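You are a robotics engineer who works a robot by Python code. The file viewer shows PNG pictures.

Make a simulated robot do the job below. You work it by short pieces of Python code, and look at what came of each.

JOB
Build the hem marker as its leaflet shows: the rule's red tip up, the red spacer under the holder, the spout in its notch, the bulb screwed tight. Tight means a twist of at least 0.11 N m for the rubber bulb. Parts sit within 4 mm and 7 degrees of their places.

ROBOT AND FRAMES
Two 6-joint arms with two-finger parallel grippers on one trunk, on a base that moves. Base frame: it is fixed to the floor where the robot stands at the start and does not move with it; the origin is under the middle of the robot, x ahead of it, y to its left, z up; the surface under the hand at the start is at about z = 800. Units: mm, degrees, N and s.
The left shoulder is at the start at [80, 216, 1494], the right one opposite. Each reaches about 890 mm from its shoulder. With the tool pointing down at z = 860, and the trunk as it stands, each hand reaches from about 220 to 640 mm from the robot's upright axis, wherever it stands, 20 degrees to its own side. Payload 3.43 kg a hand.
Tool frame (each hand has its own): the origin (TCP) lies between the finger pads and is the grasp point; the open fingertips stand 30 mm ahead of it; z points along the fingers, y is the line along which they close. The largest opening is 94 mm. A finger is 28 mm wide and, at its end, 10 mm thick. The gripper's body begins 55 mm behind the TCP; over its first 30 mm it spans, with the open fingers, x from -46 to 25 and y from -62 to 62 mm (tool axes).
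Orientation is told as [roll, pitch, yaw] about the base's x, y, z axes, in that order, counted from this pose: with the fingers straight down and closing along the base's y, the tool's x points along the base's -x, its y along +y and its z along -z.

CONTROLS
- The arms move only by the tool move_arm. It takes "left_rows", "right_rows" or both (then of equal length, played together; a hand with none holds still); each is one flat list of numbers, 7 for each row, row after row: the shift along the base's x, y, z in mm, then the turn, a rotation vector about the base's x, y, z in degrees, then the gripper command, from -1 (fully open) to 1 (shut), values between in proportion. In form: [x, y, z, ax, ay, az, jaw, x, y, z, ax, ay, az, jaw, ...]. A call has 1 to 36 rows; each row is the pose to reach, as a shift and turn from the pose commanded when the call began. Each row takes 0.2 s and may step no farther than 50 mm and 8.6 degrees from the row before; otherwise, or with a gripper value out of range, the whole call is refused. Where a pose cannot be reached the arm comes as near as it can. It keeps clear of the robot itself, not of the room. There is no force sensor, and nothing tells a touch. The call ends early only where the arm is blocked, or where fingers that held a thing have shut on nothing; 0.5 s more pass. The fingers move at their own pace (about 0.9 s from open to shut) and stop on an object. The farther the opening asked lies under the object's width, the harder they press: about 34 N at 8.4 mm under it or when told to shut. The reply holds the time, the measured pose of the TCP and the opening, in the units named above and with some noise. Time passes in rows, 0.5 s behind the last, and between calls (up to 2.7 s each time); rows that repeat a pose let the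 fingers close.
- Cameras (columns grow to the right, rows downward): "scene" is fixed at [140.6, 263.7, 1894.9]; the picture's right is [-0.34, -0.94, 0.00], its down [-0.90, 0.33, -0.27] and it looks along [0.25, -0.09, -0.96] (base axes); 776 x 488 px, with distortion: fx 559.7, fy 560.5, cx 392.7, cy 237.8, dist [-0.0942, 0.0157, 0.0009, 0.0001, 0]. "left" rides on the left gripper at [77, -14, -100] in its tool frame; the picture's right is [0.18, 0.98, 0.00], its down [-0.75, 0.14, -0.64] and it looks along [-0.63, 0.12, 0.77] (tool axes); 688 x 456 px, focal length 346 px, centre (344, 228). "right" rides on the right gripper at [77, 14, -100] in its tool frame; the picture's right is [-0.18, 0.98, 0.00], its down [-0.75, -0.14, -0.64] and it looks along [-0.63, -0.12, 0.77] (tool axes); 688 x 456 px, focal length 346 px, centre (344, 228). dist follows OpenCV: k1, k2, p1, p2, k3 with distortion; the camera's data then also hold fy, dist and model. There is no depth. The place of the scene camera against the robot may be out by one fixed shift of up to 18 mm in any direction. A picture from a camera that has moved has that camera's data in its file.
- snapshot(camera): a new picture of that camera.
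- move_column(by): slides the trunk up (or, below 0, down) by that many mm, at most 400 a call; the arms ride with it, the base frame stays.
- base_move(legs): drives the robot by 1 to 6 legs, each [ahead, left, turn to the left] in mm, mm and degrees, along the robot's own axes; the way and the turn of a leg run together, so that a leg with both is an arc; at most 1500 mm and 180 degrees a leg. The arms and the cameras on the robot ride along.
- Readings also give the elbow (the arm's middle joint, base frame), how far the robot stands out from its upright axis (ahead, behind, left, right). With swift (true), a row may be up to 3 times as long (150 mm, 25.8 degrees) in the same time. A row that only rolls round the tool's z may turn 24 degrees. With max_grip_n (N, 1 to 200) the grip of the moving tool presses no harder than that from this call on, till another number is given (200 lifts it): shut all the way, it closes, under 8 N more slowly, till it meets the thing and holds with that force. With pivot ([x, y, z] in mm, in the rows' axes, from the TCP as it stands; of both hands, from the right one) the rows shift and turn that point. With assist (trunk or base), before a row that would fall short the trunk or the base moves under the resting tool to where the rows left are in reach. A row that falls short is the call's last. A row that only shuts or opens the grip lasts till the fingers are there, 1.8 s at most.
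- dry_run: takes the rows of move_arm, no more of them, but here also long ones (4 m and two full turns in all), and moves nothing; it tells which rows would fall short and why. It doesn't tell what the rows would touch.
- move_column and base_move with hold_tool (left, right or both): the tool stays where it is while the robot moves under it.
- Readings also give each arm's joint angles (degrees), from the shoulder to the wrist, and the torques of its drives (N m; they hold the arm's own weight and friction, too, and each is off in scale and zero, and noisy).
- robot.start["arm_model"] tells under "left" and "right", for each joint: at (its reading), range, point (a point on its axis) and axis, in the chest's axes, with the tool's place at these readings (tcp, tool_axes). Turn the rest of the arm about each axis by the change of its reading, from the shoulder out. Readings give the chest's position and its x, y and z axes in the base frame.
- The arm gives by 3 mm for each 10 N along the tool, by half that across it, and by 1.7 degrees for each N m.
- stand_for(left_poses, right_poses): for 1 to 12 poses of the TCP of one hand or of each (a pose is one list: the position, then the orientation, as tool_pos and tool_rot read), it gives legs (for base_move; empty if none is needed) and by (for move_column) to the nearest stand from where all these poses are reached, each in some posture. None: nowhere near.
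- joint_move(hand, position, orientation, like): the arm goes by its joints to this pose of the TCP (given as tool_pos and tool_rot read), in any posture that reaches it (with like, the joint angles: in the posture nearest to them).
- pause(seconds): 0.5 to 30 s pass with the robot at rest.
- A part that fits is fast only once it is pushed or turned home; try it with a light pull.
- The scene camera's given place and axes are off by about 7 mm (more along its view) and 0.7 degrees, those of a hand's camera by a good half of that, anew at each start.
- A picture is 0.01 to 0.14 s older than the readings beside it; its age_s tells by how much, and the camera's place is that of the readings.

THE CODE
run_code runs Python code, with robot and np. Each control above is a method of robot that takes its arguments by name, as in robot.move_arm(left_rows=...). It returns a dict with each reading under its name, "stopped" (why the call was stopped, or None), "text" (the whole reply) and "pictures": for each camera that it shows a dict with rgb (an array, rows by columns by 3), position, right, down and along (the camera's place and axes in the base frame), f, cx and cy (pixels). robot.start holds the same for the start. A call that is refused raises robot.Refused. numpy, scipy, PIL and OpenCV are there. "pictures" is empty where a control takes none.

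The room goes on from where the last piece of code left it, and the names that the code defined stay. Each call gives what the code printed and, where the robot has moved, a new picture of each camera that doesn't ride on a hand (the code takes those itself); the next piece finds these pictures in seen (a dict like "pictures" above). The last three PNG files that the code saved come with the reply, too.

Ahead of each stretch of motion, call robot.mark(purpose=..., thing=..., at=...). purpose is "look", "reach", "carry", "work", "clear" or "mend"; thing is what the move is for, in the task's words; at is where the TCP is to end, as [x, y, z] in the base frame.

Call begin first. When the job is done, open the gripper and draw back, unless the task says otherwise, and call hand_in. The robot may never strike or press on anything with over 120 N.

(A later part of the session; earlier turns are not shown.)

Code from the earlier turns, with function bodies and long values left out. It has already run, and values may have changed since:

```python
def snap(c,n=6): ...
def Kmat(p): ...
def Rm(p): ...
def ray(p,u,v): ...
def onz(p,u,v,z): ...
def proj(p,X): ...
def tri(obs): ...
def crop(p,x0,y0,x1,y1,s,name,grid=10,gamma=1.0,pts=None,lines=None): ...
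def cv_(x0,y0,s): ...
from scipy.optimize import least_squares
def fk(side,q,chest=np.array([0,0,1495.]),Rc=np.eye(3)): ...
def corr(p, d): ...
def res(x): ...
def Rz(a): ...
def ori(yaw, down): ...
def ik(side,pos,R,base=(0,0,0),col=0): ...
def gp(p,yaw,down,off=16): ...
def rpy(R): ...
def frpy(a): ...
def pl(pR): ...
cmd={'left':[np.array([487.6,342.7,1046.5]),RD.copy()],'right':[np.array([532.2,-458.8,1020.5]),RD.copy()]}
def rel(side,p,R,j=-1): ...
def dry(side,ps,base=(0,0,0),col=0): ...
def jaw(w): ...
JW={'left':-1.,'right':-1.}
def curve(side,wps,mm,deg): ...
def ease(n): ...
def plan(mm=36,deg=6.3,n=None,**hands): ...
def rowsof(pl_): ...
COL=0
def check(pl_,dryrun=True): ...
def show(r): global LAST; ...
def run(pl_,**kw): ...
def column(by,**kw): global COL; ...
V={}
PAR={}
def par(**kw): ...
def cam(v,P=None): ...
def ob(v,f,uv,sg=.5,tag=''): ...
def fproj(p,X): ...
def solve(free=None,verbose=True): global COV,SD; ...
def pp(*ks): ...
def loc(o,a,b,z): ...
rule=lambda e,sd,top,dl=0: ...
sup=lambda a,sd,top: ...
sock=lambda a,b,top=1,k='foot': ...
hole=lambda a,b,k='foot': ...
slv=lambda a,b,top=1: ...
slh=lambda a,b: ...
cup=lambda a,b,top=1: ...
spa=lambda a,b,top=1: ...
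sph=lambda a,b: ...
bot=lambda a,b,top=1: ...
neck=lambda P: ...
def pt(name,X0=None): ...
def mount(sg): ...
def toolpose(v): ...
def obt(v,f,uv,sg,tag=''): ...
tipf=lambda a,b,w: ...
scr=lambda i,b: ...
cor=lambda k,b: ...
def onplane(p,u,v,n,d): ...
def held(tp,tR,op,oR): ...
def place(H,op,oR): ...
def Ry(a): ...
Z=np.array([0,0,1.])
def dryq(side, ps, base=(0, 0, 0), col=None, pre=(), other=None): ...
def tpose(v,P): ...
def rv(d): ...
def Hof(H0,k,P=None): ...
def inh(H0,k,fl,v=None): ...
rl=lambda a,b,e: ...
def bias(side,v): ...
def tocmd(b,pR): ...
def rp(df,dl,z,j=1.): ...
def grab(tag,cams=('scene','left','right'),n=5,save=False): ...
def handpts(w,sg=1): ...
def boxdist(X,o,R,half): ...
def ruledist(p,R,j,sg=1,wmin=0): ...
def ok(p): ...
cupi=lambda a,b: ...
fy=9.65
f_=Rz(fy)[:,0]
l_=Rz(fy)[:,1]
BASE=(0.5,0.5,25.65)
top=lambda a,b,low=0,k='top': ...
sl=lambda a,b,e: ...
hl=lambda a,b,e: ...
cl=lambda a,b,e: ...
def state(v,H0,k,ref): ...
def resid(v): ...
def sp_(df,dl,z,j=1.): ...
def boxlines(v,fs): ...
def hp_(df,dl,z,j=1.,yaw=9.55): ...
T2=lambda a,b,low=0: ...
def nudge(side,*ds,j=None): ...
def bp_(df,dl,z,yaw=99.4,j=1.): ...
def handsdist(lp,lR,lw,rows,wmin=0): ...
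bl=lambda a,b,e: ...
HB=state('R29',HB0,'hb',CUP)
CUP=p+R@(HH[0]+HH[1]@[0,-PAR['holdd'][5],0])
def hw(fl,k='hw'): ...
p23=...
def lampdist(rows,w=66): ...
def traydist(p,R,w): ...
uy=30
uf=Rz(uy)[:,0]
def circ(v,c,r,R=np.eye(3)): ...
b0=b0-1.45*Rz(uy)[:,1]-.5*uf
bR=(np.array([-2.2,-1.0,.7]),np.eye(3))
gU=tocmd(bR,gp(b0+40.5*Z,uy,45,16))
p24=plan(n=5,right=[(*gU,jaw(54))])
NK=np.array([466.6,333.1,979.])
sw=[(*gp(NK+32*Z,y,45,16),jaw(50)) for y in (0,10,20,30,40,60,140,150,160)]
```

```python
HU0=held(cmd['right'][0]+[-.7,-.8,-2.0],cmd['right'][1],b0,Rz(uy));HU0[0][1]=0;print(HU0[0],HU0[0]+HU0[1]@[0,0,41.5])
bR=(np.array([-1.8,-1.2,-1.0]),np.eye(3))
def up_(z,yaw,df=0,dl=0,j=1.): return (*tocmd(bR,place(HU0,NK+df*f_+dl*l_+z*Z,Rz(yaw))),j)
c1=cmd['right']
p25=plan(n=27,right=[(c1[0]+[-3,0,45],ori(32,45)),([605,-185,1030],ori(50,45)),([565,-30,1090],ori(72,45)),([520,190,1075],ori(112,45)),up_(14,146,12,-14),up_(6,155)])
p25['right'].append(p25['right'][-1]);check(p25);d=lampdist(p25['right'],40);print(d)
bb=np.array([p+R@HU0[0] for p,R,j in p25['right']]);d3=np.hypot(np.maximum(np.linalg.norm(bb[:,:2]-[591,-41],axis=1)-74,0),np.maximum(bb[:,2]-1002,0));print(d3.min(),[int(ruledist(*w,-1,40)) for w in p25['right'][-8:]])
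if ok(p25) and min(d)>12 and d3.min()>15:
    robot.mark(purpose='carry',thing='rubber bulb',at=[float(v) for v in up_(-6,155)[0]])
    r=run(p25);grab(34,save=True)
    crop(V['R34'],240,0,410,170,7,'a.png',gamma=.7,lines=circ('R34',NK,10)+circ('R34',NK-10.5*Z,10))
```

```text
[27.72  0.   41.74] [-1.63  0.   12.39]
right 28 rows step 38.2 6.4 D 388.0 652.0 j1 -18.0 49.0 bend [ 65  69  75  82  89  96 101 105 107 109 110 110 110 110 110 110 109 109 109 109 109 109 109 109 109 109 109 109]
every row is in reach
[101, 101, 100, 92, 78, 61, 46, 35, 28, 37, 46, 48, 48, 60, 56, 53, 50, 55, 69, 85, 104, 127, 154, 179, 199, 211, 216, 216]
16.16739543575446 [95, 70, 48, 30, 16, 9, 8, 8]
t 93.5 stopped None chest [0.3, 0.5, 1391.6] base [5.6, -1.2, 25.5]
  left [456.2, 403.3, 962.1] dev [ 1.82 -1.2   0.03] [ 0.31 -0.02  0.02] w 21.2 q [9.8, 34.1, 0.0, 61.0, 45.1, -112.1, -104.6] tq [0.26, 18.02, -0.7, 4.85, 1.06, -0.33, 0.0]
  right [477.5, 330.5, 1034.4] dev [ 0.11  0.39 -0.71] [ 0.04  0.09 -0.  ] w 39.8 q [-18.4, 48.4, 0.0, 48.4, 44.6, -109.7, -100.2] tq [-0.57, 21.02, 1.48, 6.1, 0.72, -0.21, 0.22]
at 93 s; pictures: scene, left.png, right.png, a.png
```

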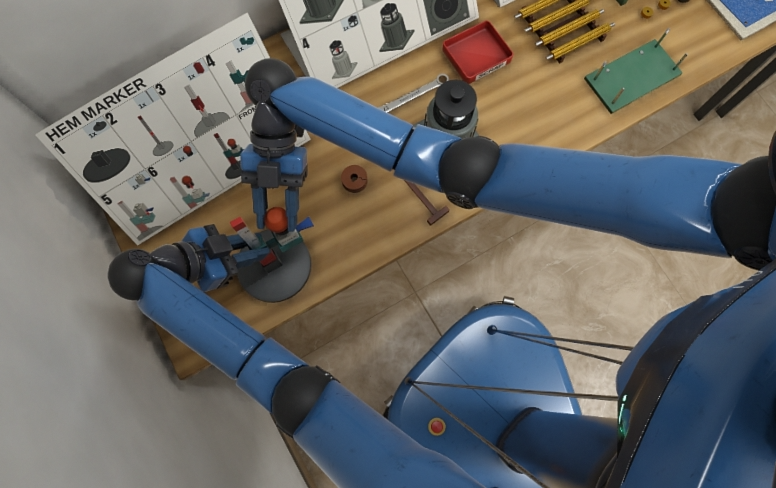

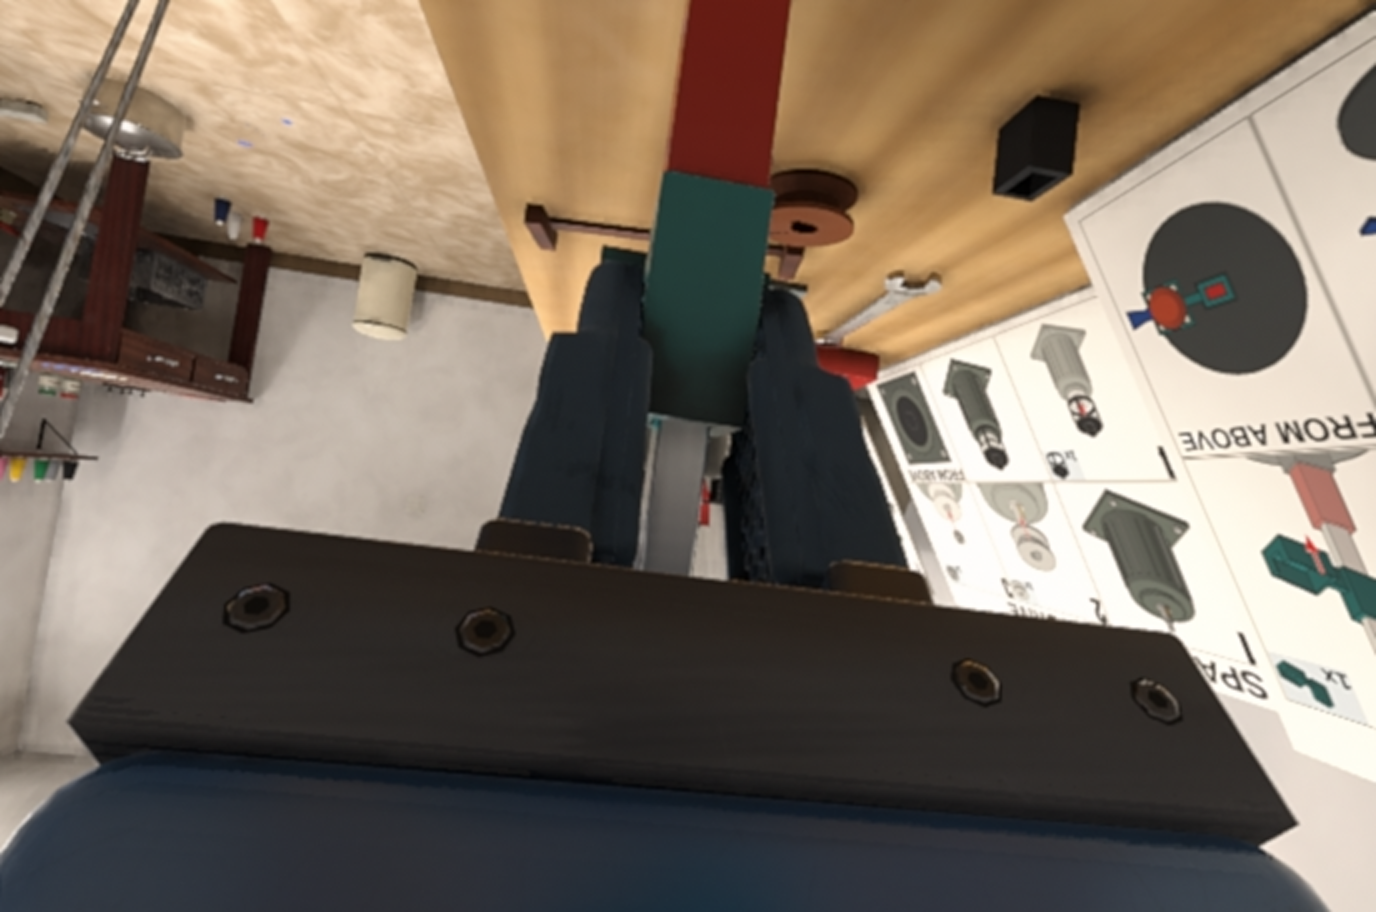

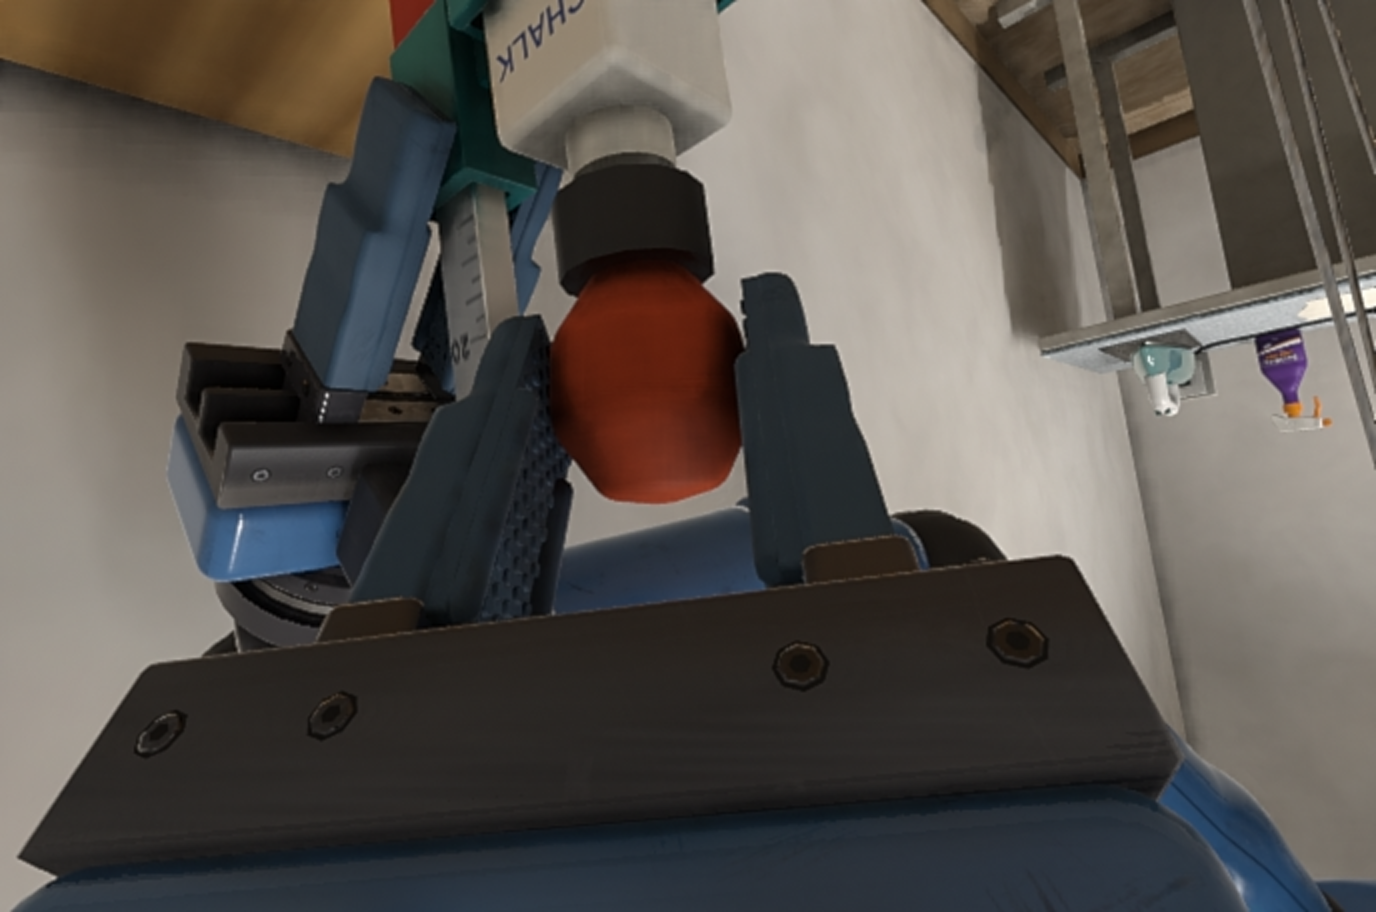

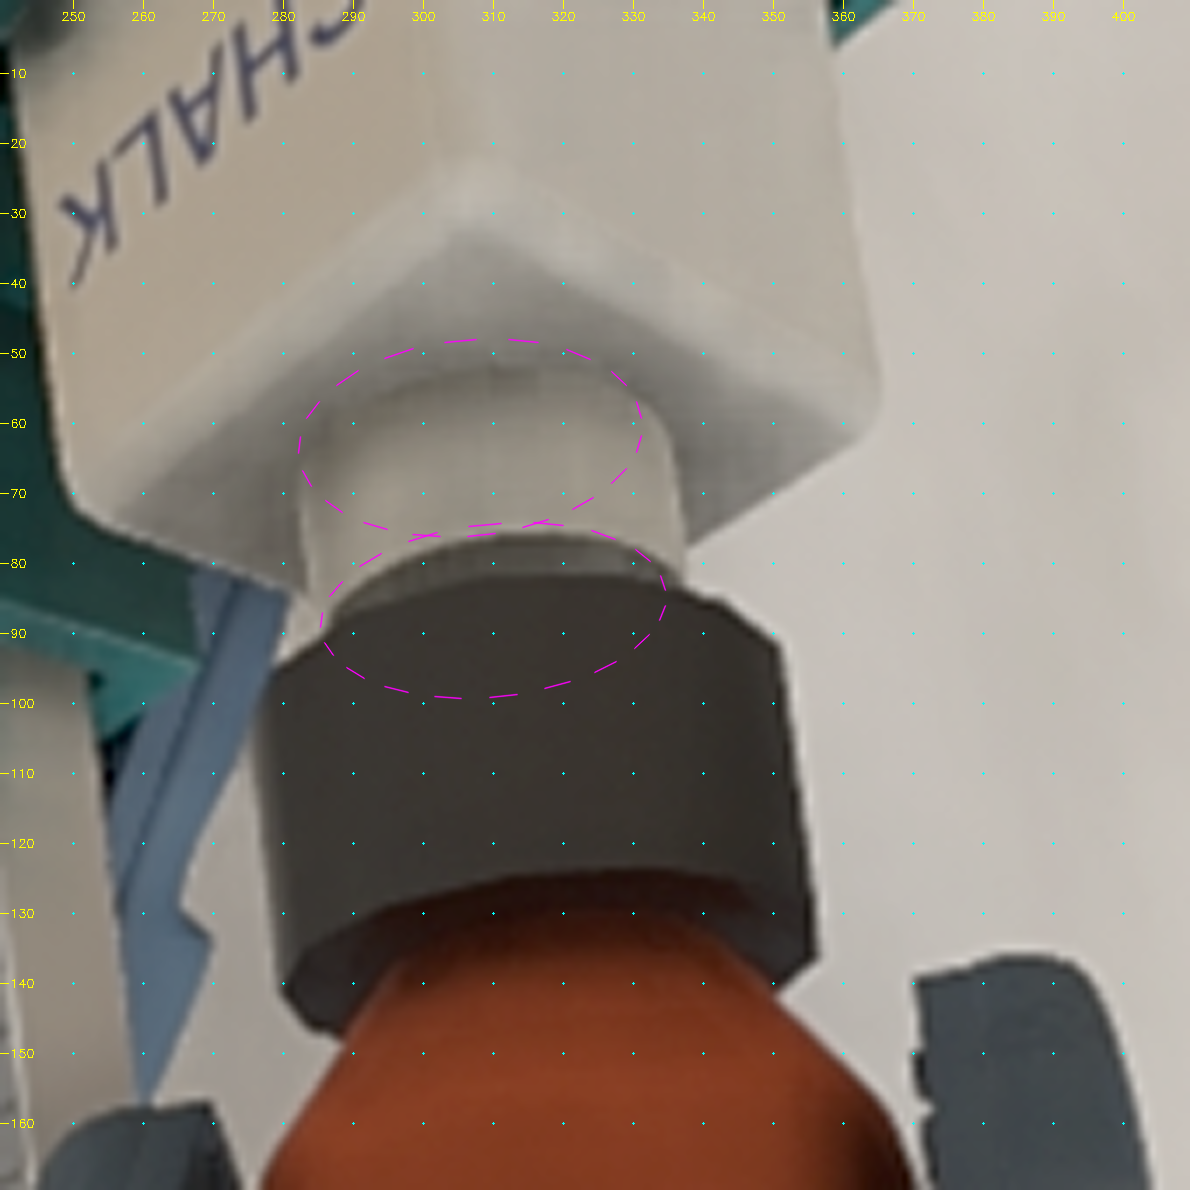

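```python
def cdist(p,c,r,uv,R=np.eye(3)):
    a=np.linspace(0,2*np.pi,721);U=fproj(p,np.array(c)+np.c_[r*np.cos(a),r*np.sin(a),0*a]@R.T);o=[]
    for q in uv:
        i=np.linalg.norm(U[:-1]-q,axis=1).argmin();t=U[i+1]-U[i-1 if i else -2];t/=np.linalg.norm(t);e=np.array(q)-U[i];o.append(t[0]*e[1]-t[1]*e[0])
    return np.array(o)
def sil(p,c,r,uv,ax=Z):
    o=[]
    for q in uv:
        d=ray(p,*q);n=np.cross(d,ax);n/=np.linalg.norm(n);o.append((abs(n@(np.array(c)-p['position']))-r)/.4)
    return np.array(o)
crop(V['R23'],265,165,380,235,11,'a.png',gamma=.8,lines=circ('RT',HB[0]+HB[1]@[0,0,48.5],10.7,HB[1])+circ('RT',HB[0]+HB[1]@[0,0,58],10.7,HB[1]))
p,R=tpose('R34',PAR);ub=p+R@HU0[0];print(ub,bias('','R34')[0])
crop(V['S34'],250,190,310,250,16,'b.png',grid=5,lines=circ('S34',ub+41.5*Z,19.8)+circ('S34',ub+57.5*Z,12))
```

```text
[467.04 332.42 984.92] [-1.25 -1.77 -1.09]
at 93 s; pictures: a.png, b.png
```

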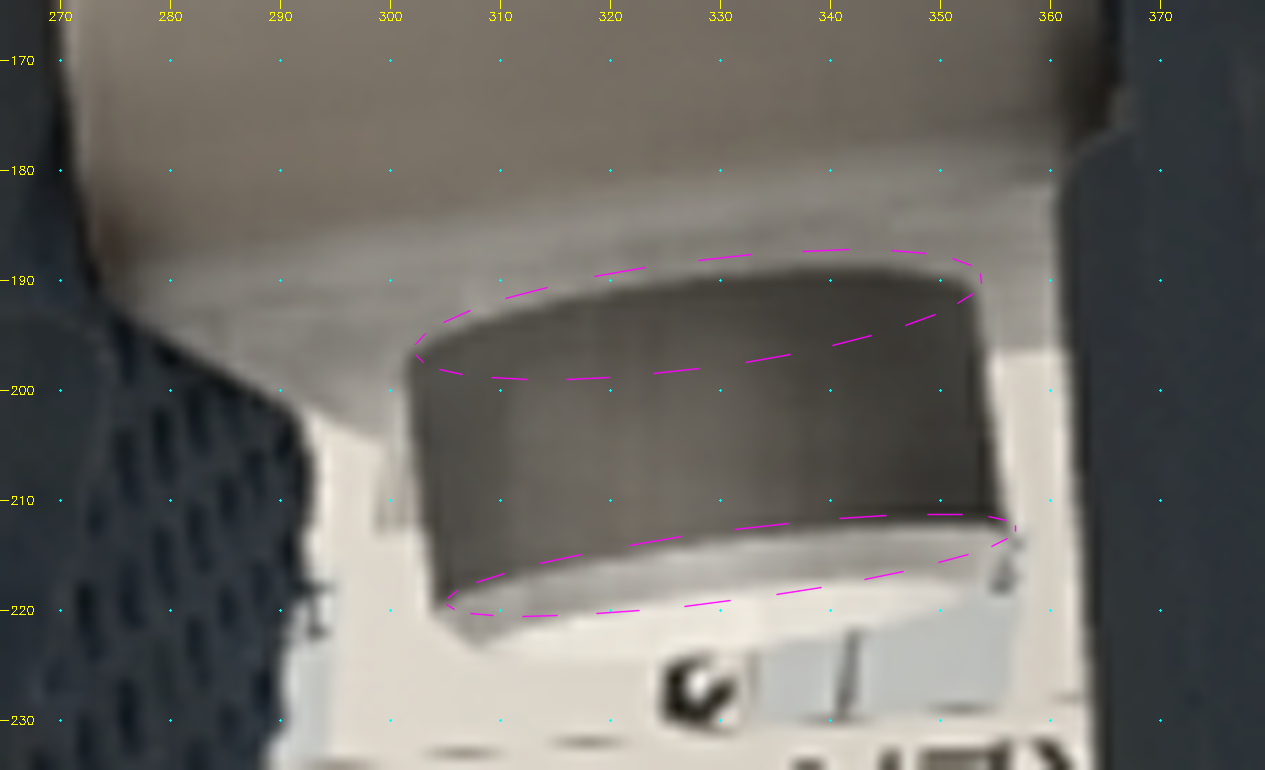

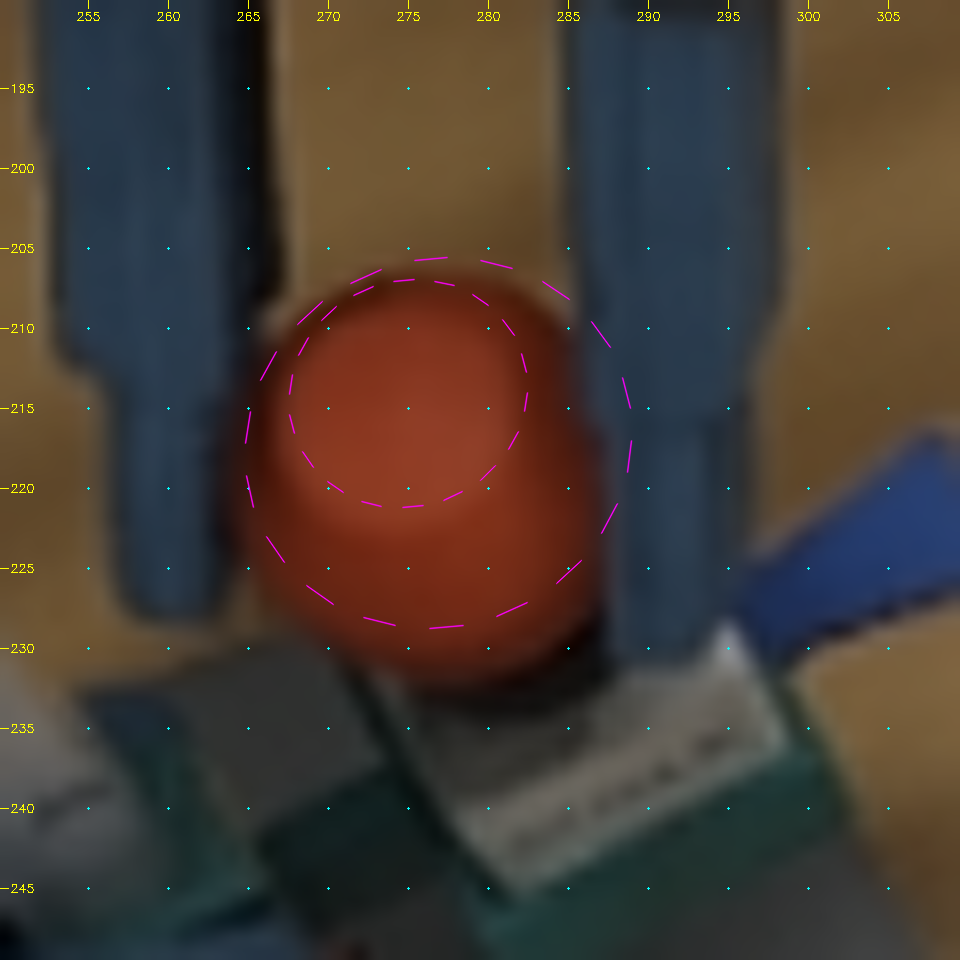

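```python
c=cv_(240,0,7);cs=cv_(250,190,16);cn=cv_(260,205,16)
rimT=[c(*q) for q in [(345,590),(420,548),(530,530),(630,548),(675,575)]];rimB=[c(*q) for q in [(330,425),(420,380),(520,365),(620,385)]]
silN=[c(*q) for q in [(300,520),(308,580),(681,480),(687,530)]]
silB=[c(*q) for q in [(22,160),(55,440)]],[c(*q) for q in [(843,120),(877,340)]]
sb_=[cs(*q) for q in [(430,264),(540,297),(300,310),(235,420)]];st_=[cs(*q) for q in [(277,420),(400,527),(515,410),(400,303)]]
sn_=[cn(*q) for q in [(259,345),(355,249),(455,340),(358,440)]]
par(nR34=(np.zeros(6),[.6]*3+[.1]*3))
def rs(x):
    P={**PAR,'nR34':x[:6]};o=x[6:9];p=cam('R34',P);s=cam('S34');tp,tR=tpose('R34',P);ub=tp+tR@(HU0[0]+HU0[1]@[x[9],0,x[10]])
    return np.r_[x[:3]/.6,x[3:6]/.1,(o[2]-920.5)/.8,x[9]/.8,x[10]/.5,(x[11]-10)/1,(x[12]-12)/1,cdist(p,o+58.3*Z,10.75,rimT)/.5,cdist(p,o+49.1*Z,10.75,rimB)/.8,sil(p,o,10.8,silN)/.4,
      sil(p,o+15.4*f_+15.4*l_,2.1,silB[0])/.6,sil(p,o-15.4*f_-15.4*l_,2.1,silB[1])/.6,cdist(s,ub+41.5*Z,19.8,sb_)/.4,cdist(s,ub+57.5*Z,x[12],st_)/.4,cdist(s,o+59*Z,x[11],sn_)/.3]
s_=least_squares(rs,np.r_[np.zeros(6),466.6,333.1,920.5,0,0,10,12]);x=s_.x;print(x,s_.cost,s_.fun.round(1))
PAR['nR34']=x[:6];HU=(HU0[0]+HU0[1]@[x[9],0,x[10]],HU0[1]);tp,tR=tpose('R34',PAR);ub=tp+tR@HU[0];NK=x[6:9]+59.7*Z
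print(NK,ub,'hand frame',Rz(155).T@(ub-NK),'f,l',Rz(fy).T@(ub-NK),bias('','R34')[0])
```

```text
[ -0.65  -0.45   1.15  -0.01  -0.02   0.03 466.37 333.25 921.5    0.35   0.27  10.55  11.92] 16.931719224812163 [-1.1 -0.7  1.9 -0.1 -0.2  0.3  1.2  0.4  0.5  0.5 -0.1 -0.   0.2  0.  -0.9 -0.8  0.  -0.2  0.3  0.8  0.6  0.5  2.1  1.7  1.2  1.3 -0.8 -0.5  1.   0.1  1.8
  1.1  0.6  1.1 -0.3 -1.5 -0.7 -0.5  0.5  0.9]
[466.37 333.25 981.2 ] [466.12 333.68 984.57] hand frame [ 0.41 -0.29  3.37] f,l [-0.17  0.47  3.37] [-1.84 -0.65 -1.71]
at 93 s; pictures: none, as the robot has not moved
```

```python
r=nudge('right',(.1,-.3,-1),(.15,-.35,-2.8),(.15,-.35,-5),(.15,-.35,-7),(.15,-.35,-8.5));grab(35)
def nlines(v): return circ(v,NK-10.6*Z,10.75)+circ(v,NK-10.6*Z,15.5)
crop(V['R35'],240,0,410,270,5,'a.png',gamma=.6,lines=nlines('R35'));print(bias('','R35')[0])
```

```text
t 94.7 stopped None chest [0.2, 0.5, 1391.6] base [5.6, -1.2, 25.5]
  left [456.1, 403.6, 962.0] dev [ 1.72 -0.9  -0.07] [ 0.33 -0.15  0.07] w 21.2 q [9.9, 34.2, 0.0, 60.7, 45.3, -112.0, -104.8] tq [0.22, 19.24, -0.41, 4.27, 1.15, -0.16, -0.19]
  right [476.1, 329.4, 1026.9] dev [-1.49 -0.39  0.29] [0.13 0.27 0.2 ] w 39.9 q [-18.4, 48.7, 0.0, 46.5, 44.2, -108.5, -101.5] tq [0.07, 19.46, 1.27, 4.98, 0.36, -0.07, 0.21]
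[-0.86 -0.32  0.09]
at 95 s; pictures: scene, a.png
```

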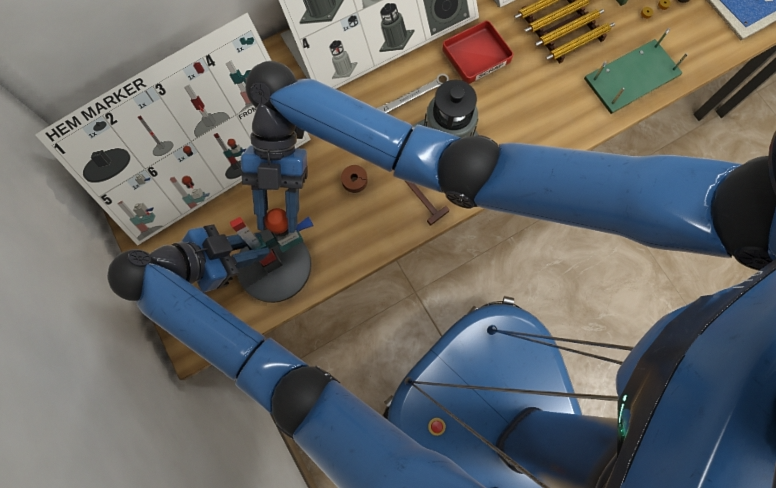

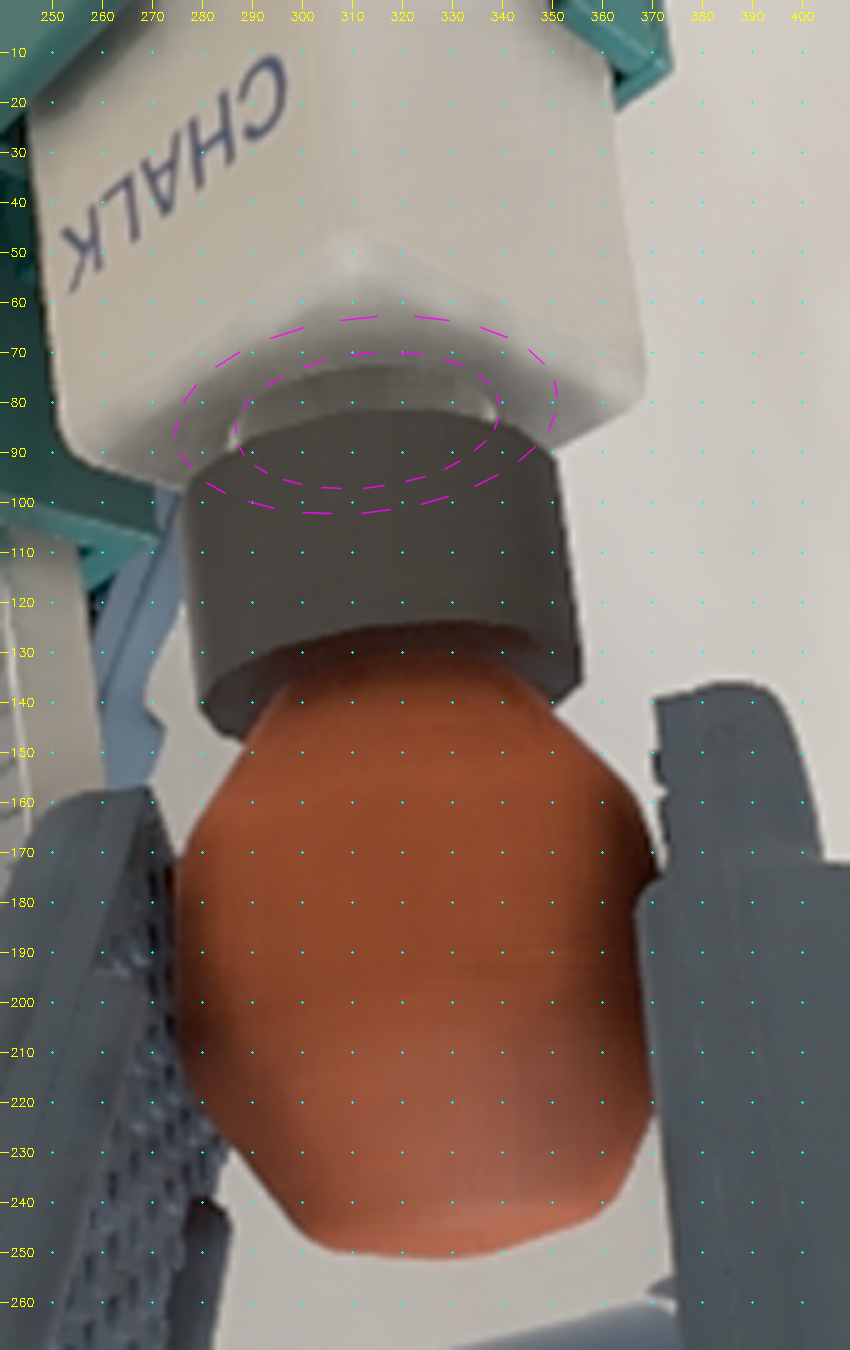

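```python
def axis_cmd(): return cmd['right'][0]+cmd['right'][1]@HU[0]
A0=axis_cmd();print(A0,NK)
def bz(y): return np.array([np.interp(y,[20,100,155],b) for b in ([-2.3,-2.3,-1.6],[-1.7,-1.5,-.6],[-1,-1,-1])])
def upose(y,z,j,dxy=(0,0)): return (*place(HU,np.r_[NK[:2]+dxy,z]-bz(y),Rz(y)),j)
def stroke(y0,y1,z0,z1,j,n=None,d0=(0,0),d1=(0,0)):
    if n is None:
        n=1
        while ease(n)[1]*8.2<abs(y1-y0):n+=1
    return [upose(y0+(y1-y0)*u,z0+(z1-z0)*u,j,np.array(d0)*(1-u)+np.array(d1)*u) for u in ease(n)[0]]
zc=A0[2]-1;print(zc,upose(155,zc,1)[0]-cmd['right'][0])
p26={'right':stroke(155,20,zc-.4,zc-1.6,1.)};check(p26)
if ok(p26):
    robot.mark(purpose='work',thing='rubber bulb',at=[float(v) for v in p26['right'][-1][0]])
    r=run(p26);grab(36)
    crop(V['R36'],240,0,410,270,5,'a.png',gamma=.6,lines=nlines('R36'));print(bias('','R36')[0])
```

```text
[468.29 334.13 977.77] [466.37 333.25 981.2 ]
976.7650112264594 [-0.32 -0.28  0.  ]
right 20 rows step 1.4 7.8 D 480.0 650.0 j1 -45.0 -17.0 bend [108 107 105 101  98  94  91  87  83  80  77  75  74  73  74  76  78  81  83  84]
every row is in reach
t 98.9 stopped None chest [0.0, 0.3, 1391.6] base [5.6, -1.2, 25.5]
  left [456.3, 403.7, 962.1] dev [ 1.92 -0.8   0.03] [ 0.21 -0.03  0.02] w 21.2 q [9.9, 34.2, 0.0, 60.7, 45.2, -111.9, -104.7] tq [0.07, 18.79, -0.65, 5.2, 1.42, -0.4, -0.21]
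  right [456.9, 330.8, 1026.3] dev [-2.13 -0.64  1.29] [ 0.17 -0.05  0.14] w 39.9 q [-44.9, 21.2, 0.0, 94.5, -33.3, -84.3, 44.4] tq [-1.48, 13.81, 1.19, 4.97, -0.25, 0.5, 0.33]
[-1.21 -0.51  0.89]
at 99 s; pictures: scene, a.png
```

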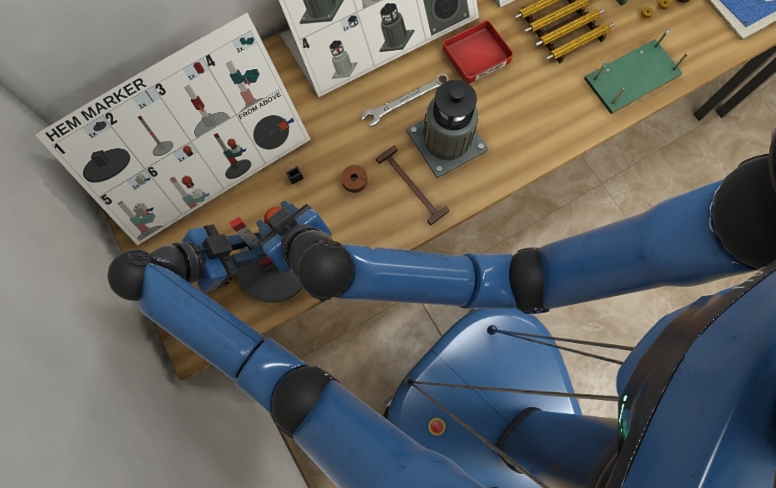

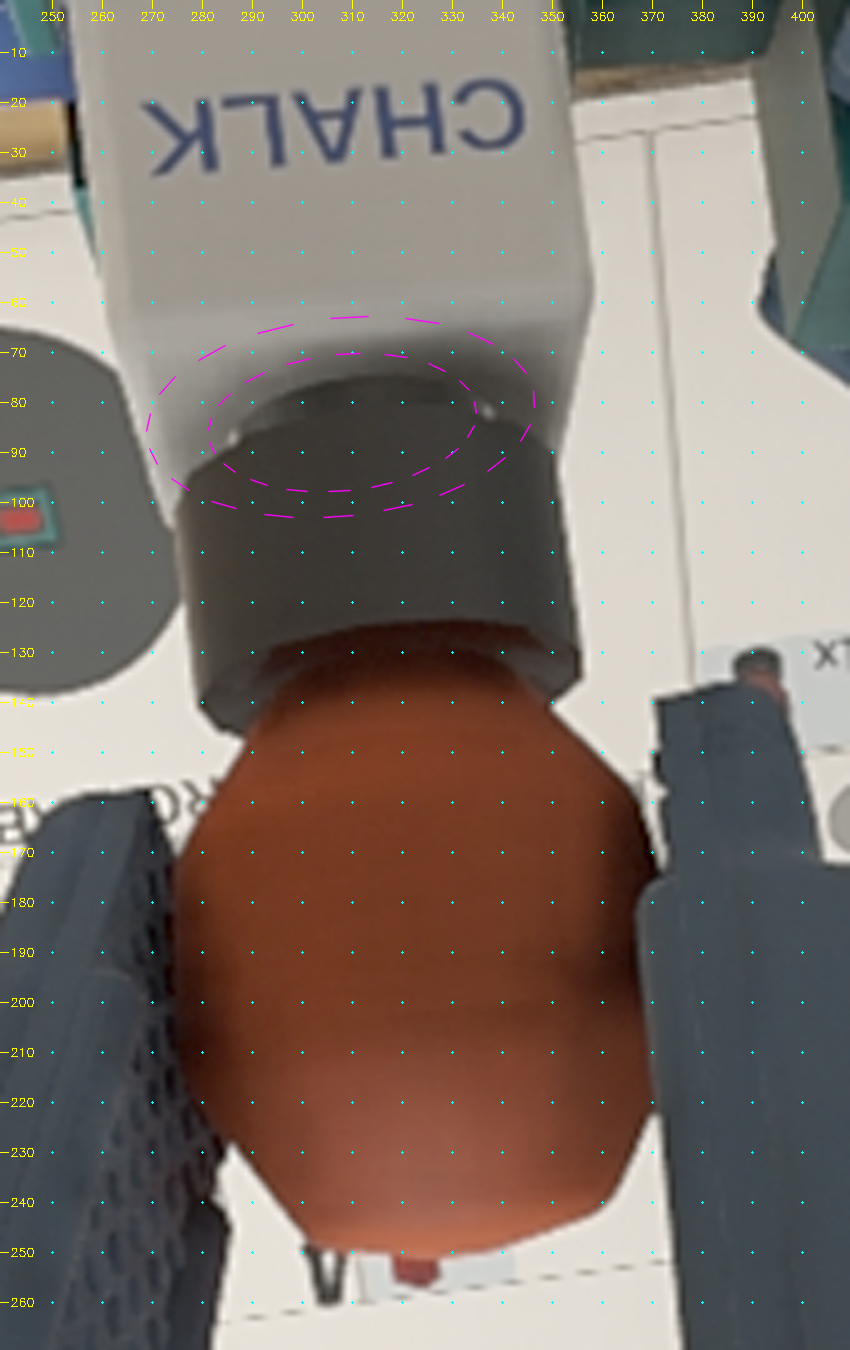

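```python
def bz(y): return np.array([np.interp(y,[20,100,155],b) for b in ([-1.7,-2.1,-1.6],[-.5,-1.2,-.6],[-1,-1,-1])])
zc-=1.0
c1=cmd['right']
p27={'right':[(c1[0],c1[1],jaw(48))]+stroke(20,155,zc,zc,jaw(48))}
robot.mark(purpose='reach',thing='rubber bulb',at=[float(v) for v in p27['right'][-1][0]])
r=run(p27);grab(37)
crop(V['R37'],240,0,410,270,5,'a.png',gamma=.6,lines=nlines('R37'));print(bias('','R37')[0])
```

```text
t 103.8 stopped None chest [0.3, 0.7, 1391.6] base [5.6, -1.2, 25.5]
  left [456.4, 403.7, 962.0] dev [ 2.02 -0.8  -0.07] [ 0.05 -0.27  0.04] w 21.2 q [9.9, 34.2, 0.0, 60.6, 45.4, -111.9, -104.8] tq [0.33, 18.45, -0.53, 4.39, 1.12, -0.32, -0.15]
  right [475.2, 330.2, 1026.3] dev [-2.07  0.69  0.69] [-0.17 -0.03  0.14] w 47.7 q [-18.6, 48.3, 0.0, 47.0, 44.0, -108.5, -101.3] tq [-0.83, 19.62, 1.56, 5.95, 0.66, -0.35, 0.23]
[-2.99 -0.78 -1.26]
at 104 s; pictures: scene, a.png
```

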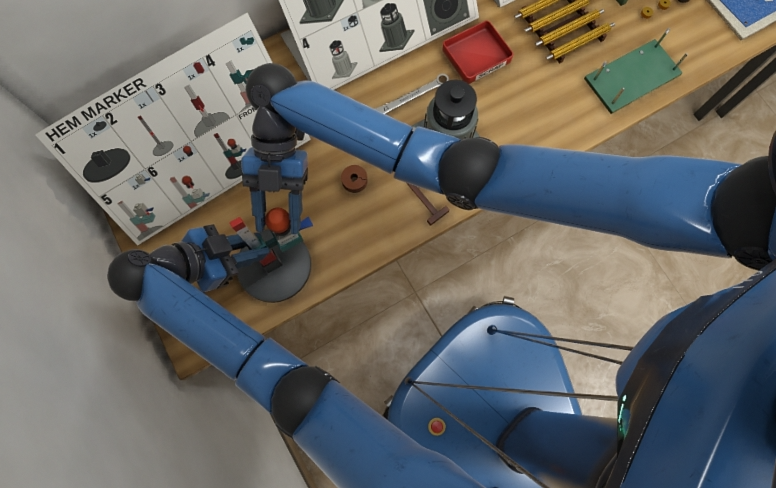

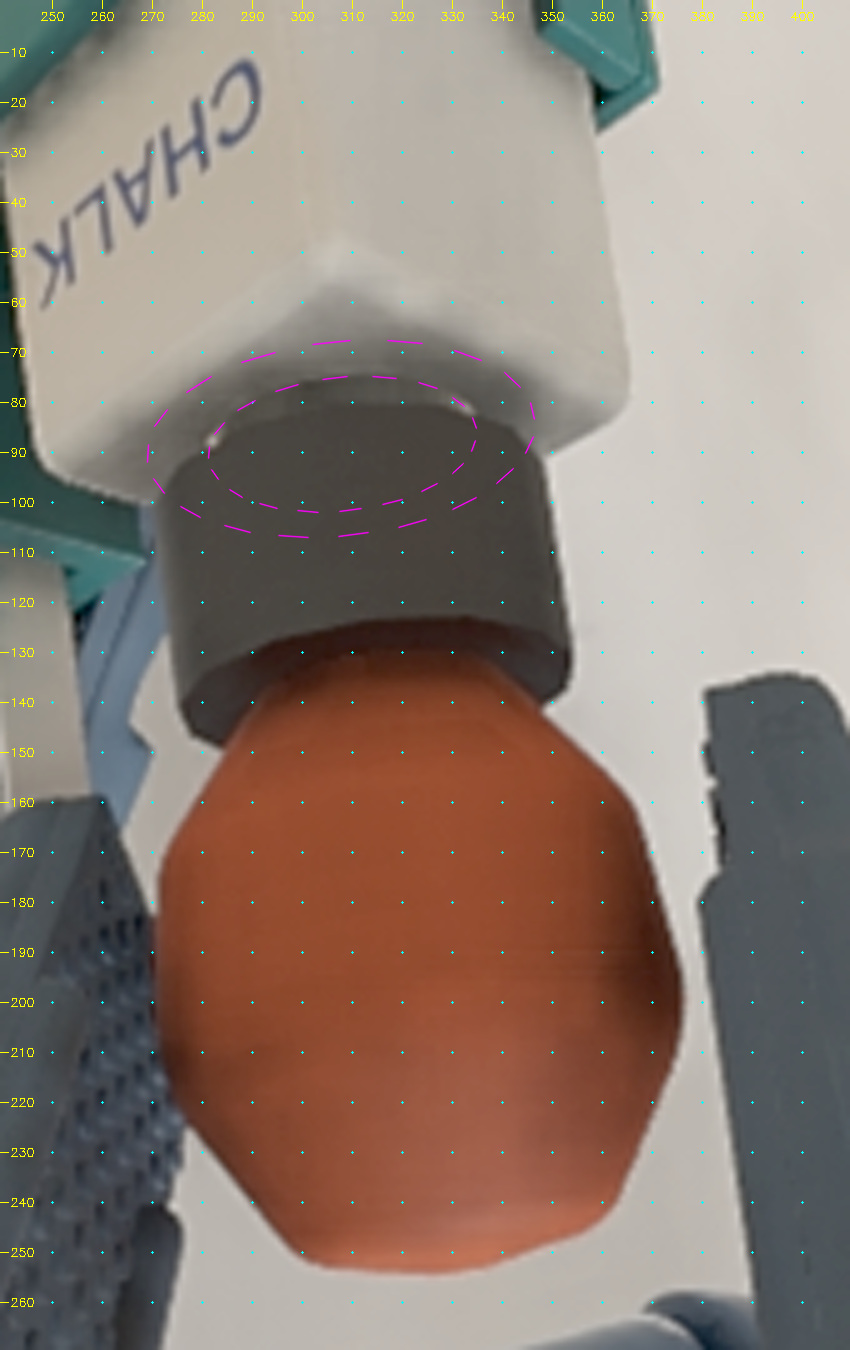

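```python
def bz(y): return np.array([np.interp(y,[20,100,155],b) for b in ([-1.7,-2.1,-2.1],[-.5,-1.2,-1.4],[-1,-1,-1])])
def turn(tag,y0=155,y1=20,adv=1.3,**kw):
    global zc
    p={'right':[upose(y0,zc,JW['right']),upose(y0,zc,1.)]+stroke(y0,y1,zc-.2,zc-.2-adv,1.)}
    if np.linalg.norm(p['right'][0][0]-cmd['right'][0])<.05: p['right']=p['right'][1:]
    robot.mark(purpose='work',thing='rubber bulb',at=[float(v) for v in p['right'][-1][0]])
    r=run(p,**kw);zc-=adv;grab(tag);v='R%s'%tag
    crop(V[v],240,0,410,270,5,'a.png',gamma=.6,lines=nlines(v));print(bias('',v)[0])
def back(tag,y0=20,y1=155):
    c1=cmd['right'];p={'right':[(c1[0],c1[1],jaw(48))]+stroke(y0,y1,zc,zc,jaw(48))}
    robot.mark(purpose='reach',thing='rubber bulb',at=[float(v) for v in p['right'][-1][0]])
    r=run(p);grab(tag);v='R%s'%tag
    crop(V[v],240,0,410,270,5,'b.png',gamma=.6,lines=nlines(v));print(bias('',v)[0])
turn(38)
```

```text
t 109.4 stopped None chest [0.2, 0.2, 1391.6] base [5.6, -1.2, 25.5]
  left [456.4, 403.1, 962.0] dev [ 2.02 -1.4  -0.07] [ 0.15 -0.32  0.02] w 21.2 q [9.9, 34.1, 0.0, 60.8, 45.3, -111.9, -104.9] tq [1.13, 18.03, -0.57, 4.64, 0.92, -0.28, -0.03]
  right [457.5, 329.0, 1023.8] dev [-0.93 -1.24 -0.31] [ 0.47  0.17 -0.01] w 39.5 q [-44.8, 20.5, 0.0, 95.0, -33.0, -83.9, 44.8] tq [-0.69, 13.82, 1.04, 5.18, -0.62, -0.08, 0.18]
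[-0.82 -2.33 -2.52]
at 109 s; pictures: scene, a.png
```

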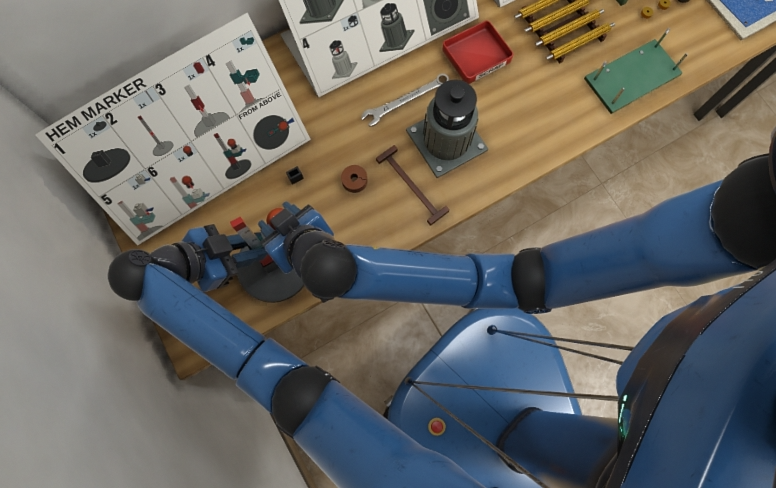

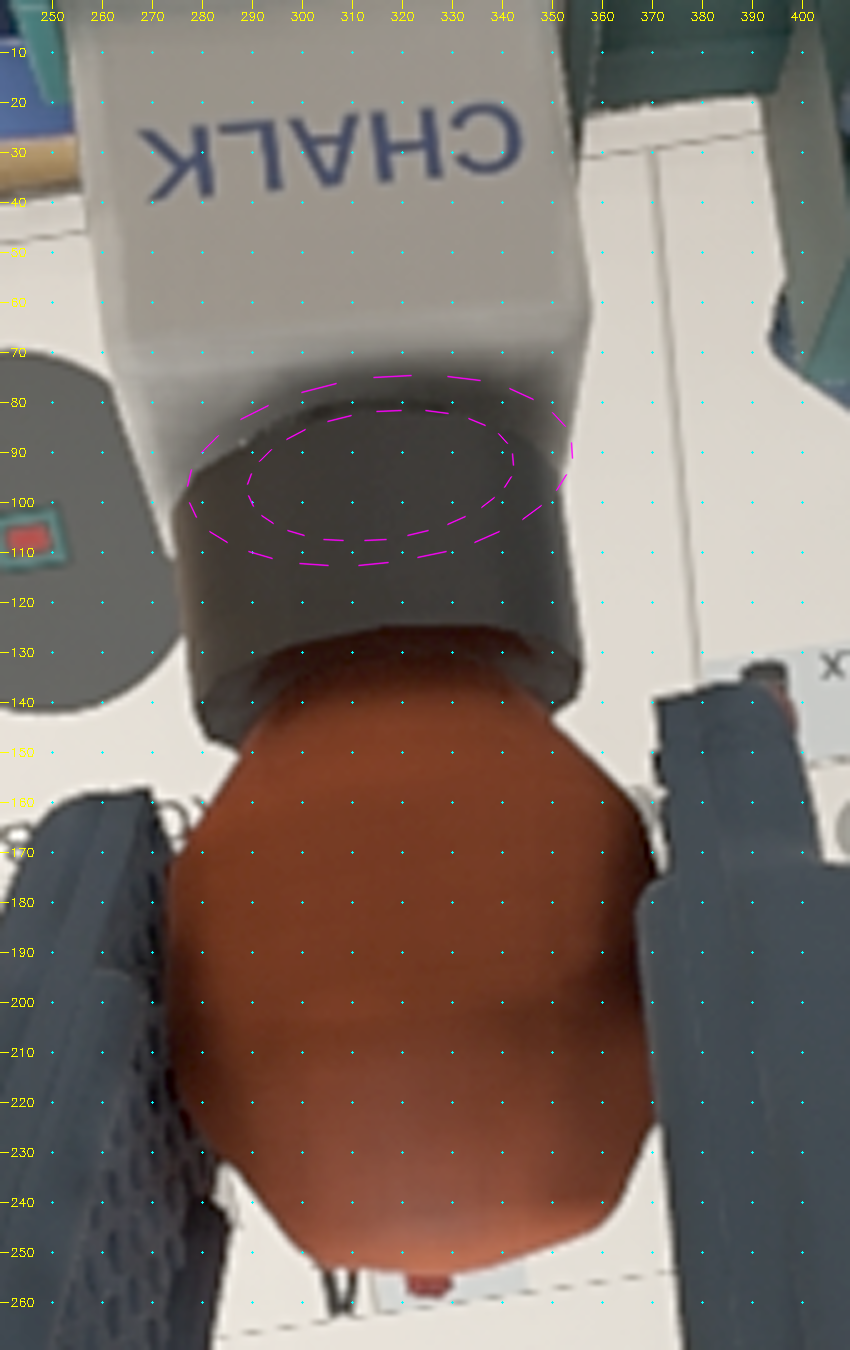

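```python
back(39);turn(40,adv=1.4)
```

```text
t 114.2 stopped None chest [0.4, 0.6, 1391.5] base [5.6, -1.2, 25.5]
  left [456.5, 403.7, 962.0] dev [ 2.12 -0.8  -0.07] [ 0.03 -0.2  -0.03] w 21.2 q [10.0, 34.2, 0.0, 60.6, 45.4, -111.9, -104.8] tq [0.19, 18.44, -0.25, 4.37, 1.0, -0.3, -0.15]
  right [475.9, 330.7, 1024.7] dev [-1.87  0.39  0.39] [-0.  -0.   0.2] w 48.0 q [-18.5, 48.3, 0.0, 46.7, 44.2, -108.2, -101.5] tq [-0.43, 20.12, 1.21, 6.27, 0.78, -0.31, 0.21]
[-1.83  0.63 -2.17]
t 119.6 stopped None chest [0.2, 0.8, 1391.6] base [5.6, -1.2, 25.5]
  left [456.3, 403.7, 962.0] dev [ 1.92 -0.8  -0.07] [ 0.04 -0.27 -0.06] w 21.2 q [9.9, 34.2, 0.0, 60.7, 45.3, -112.0, -104.9] tq [0.04, 18.53, -0.63, 5.11, 0.89, -0.28, -0.02]
  right [457.6, 329.7, 1022.9] dev [-0.83 -0.54  0.19] [0.37 0.24 0.02] w 39.8 q [-44.7, 20.7, 0.0, 94.8, -32.9, -83.8, 44.5] tq [-0.29, 12.48, 1.38, 5.9, -0.44, 0.17, 0.29]
[-0.41 -1.18 -1.36]
at 120 s; pictures: scene, b.png, a.png
```

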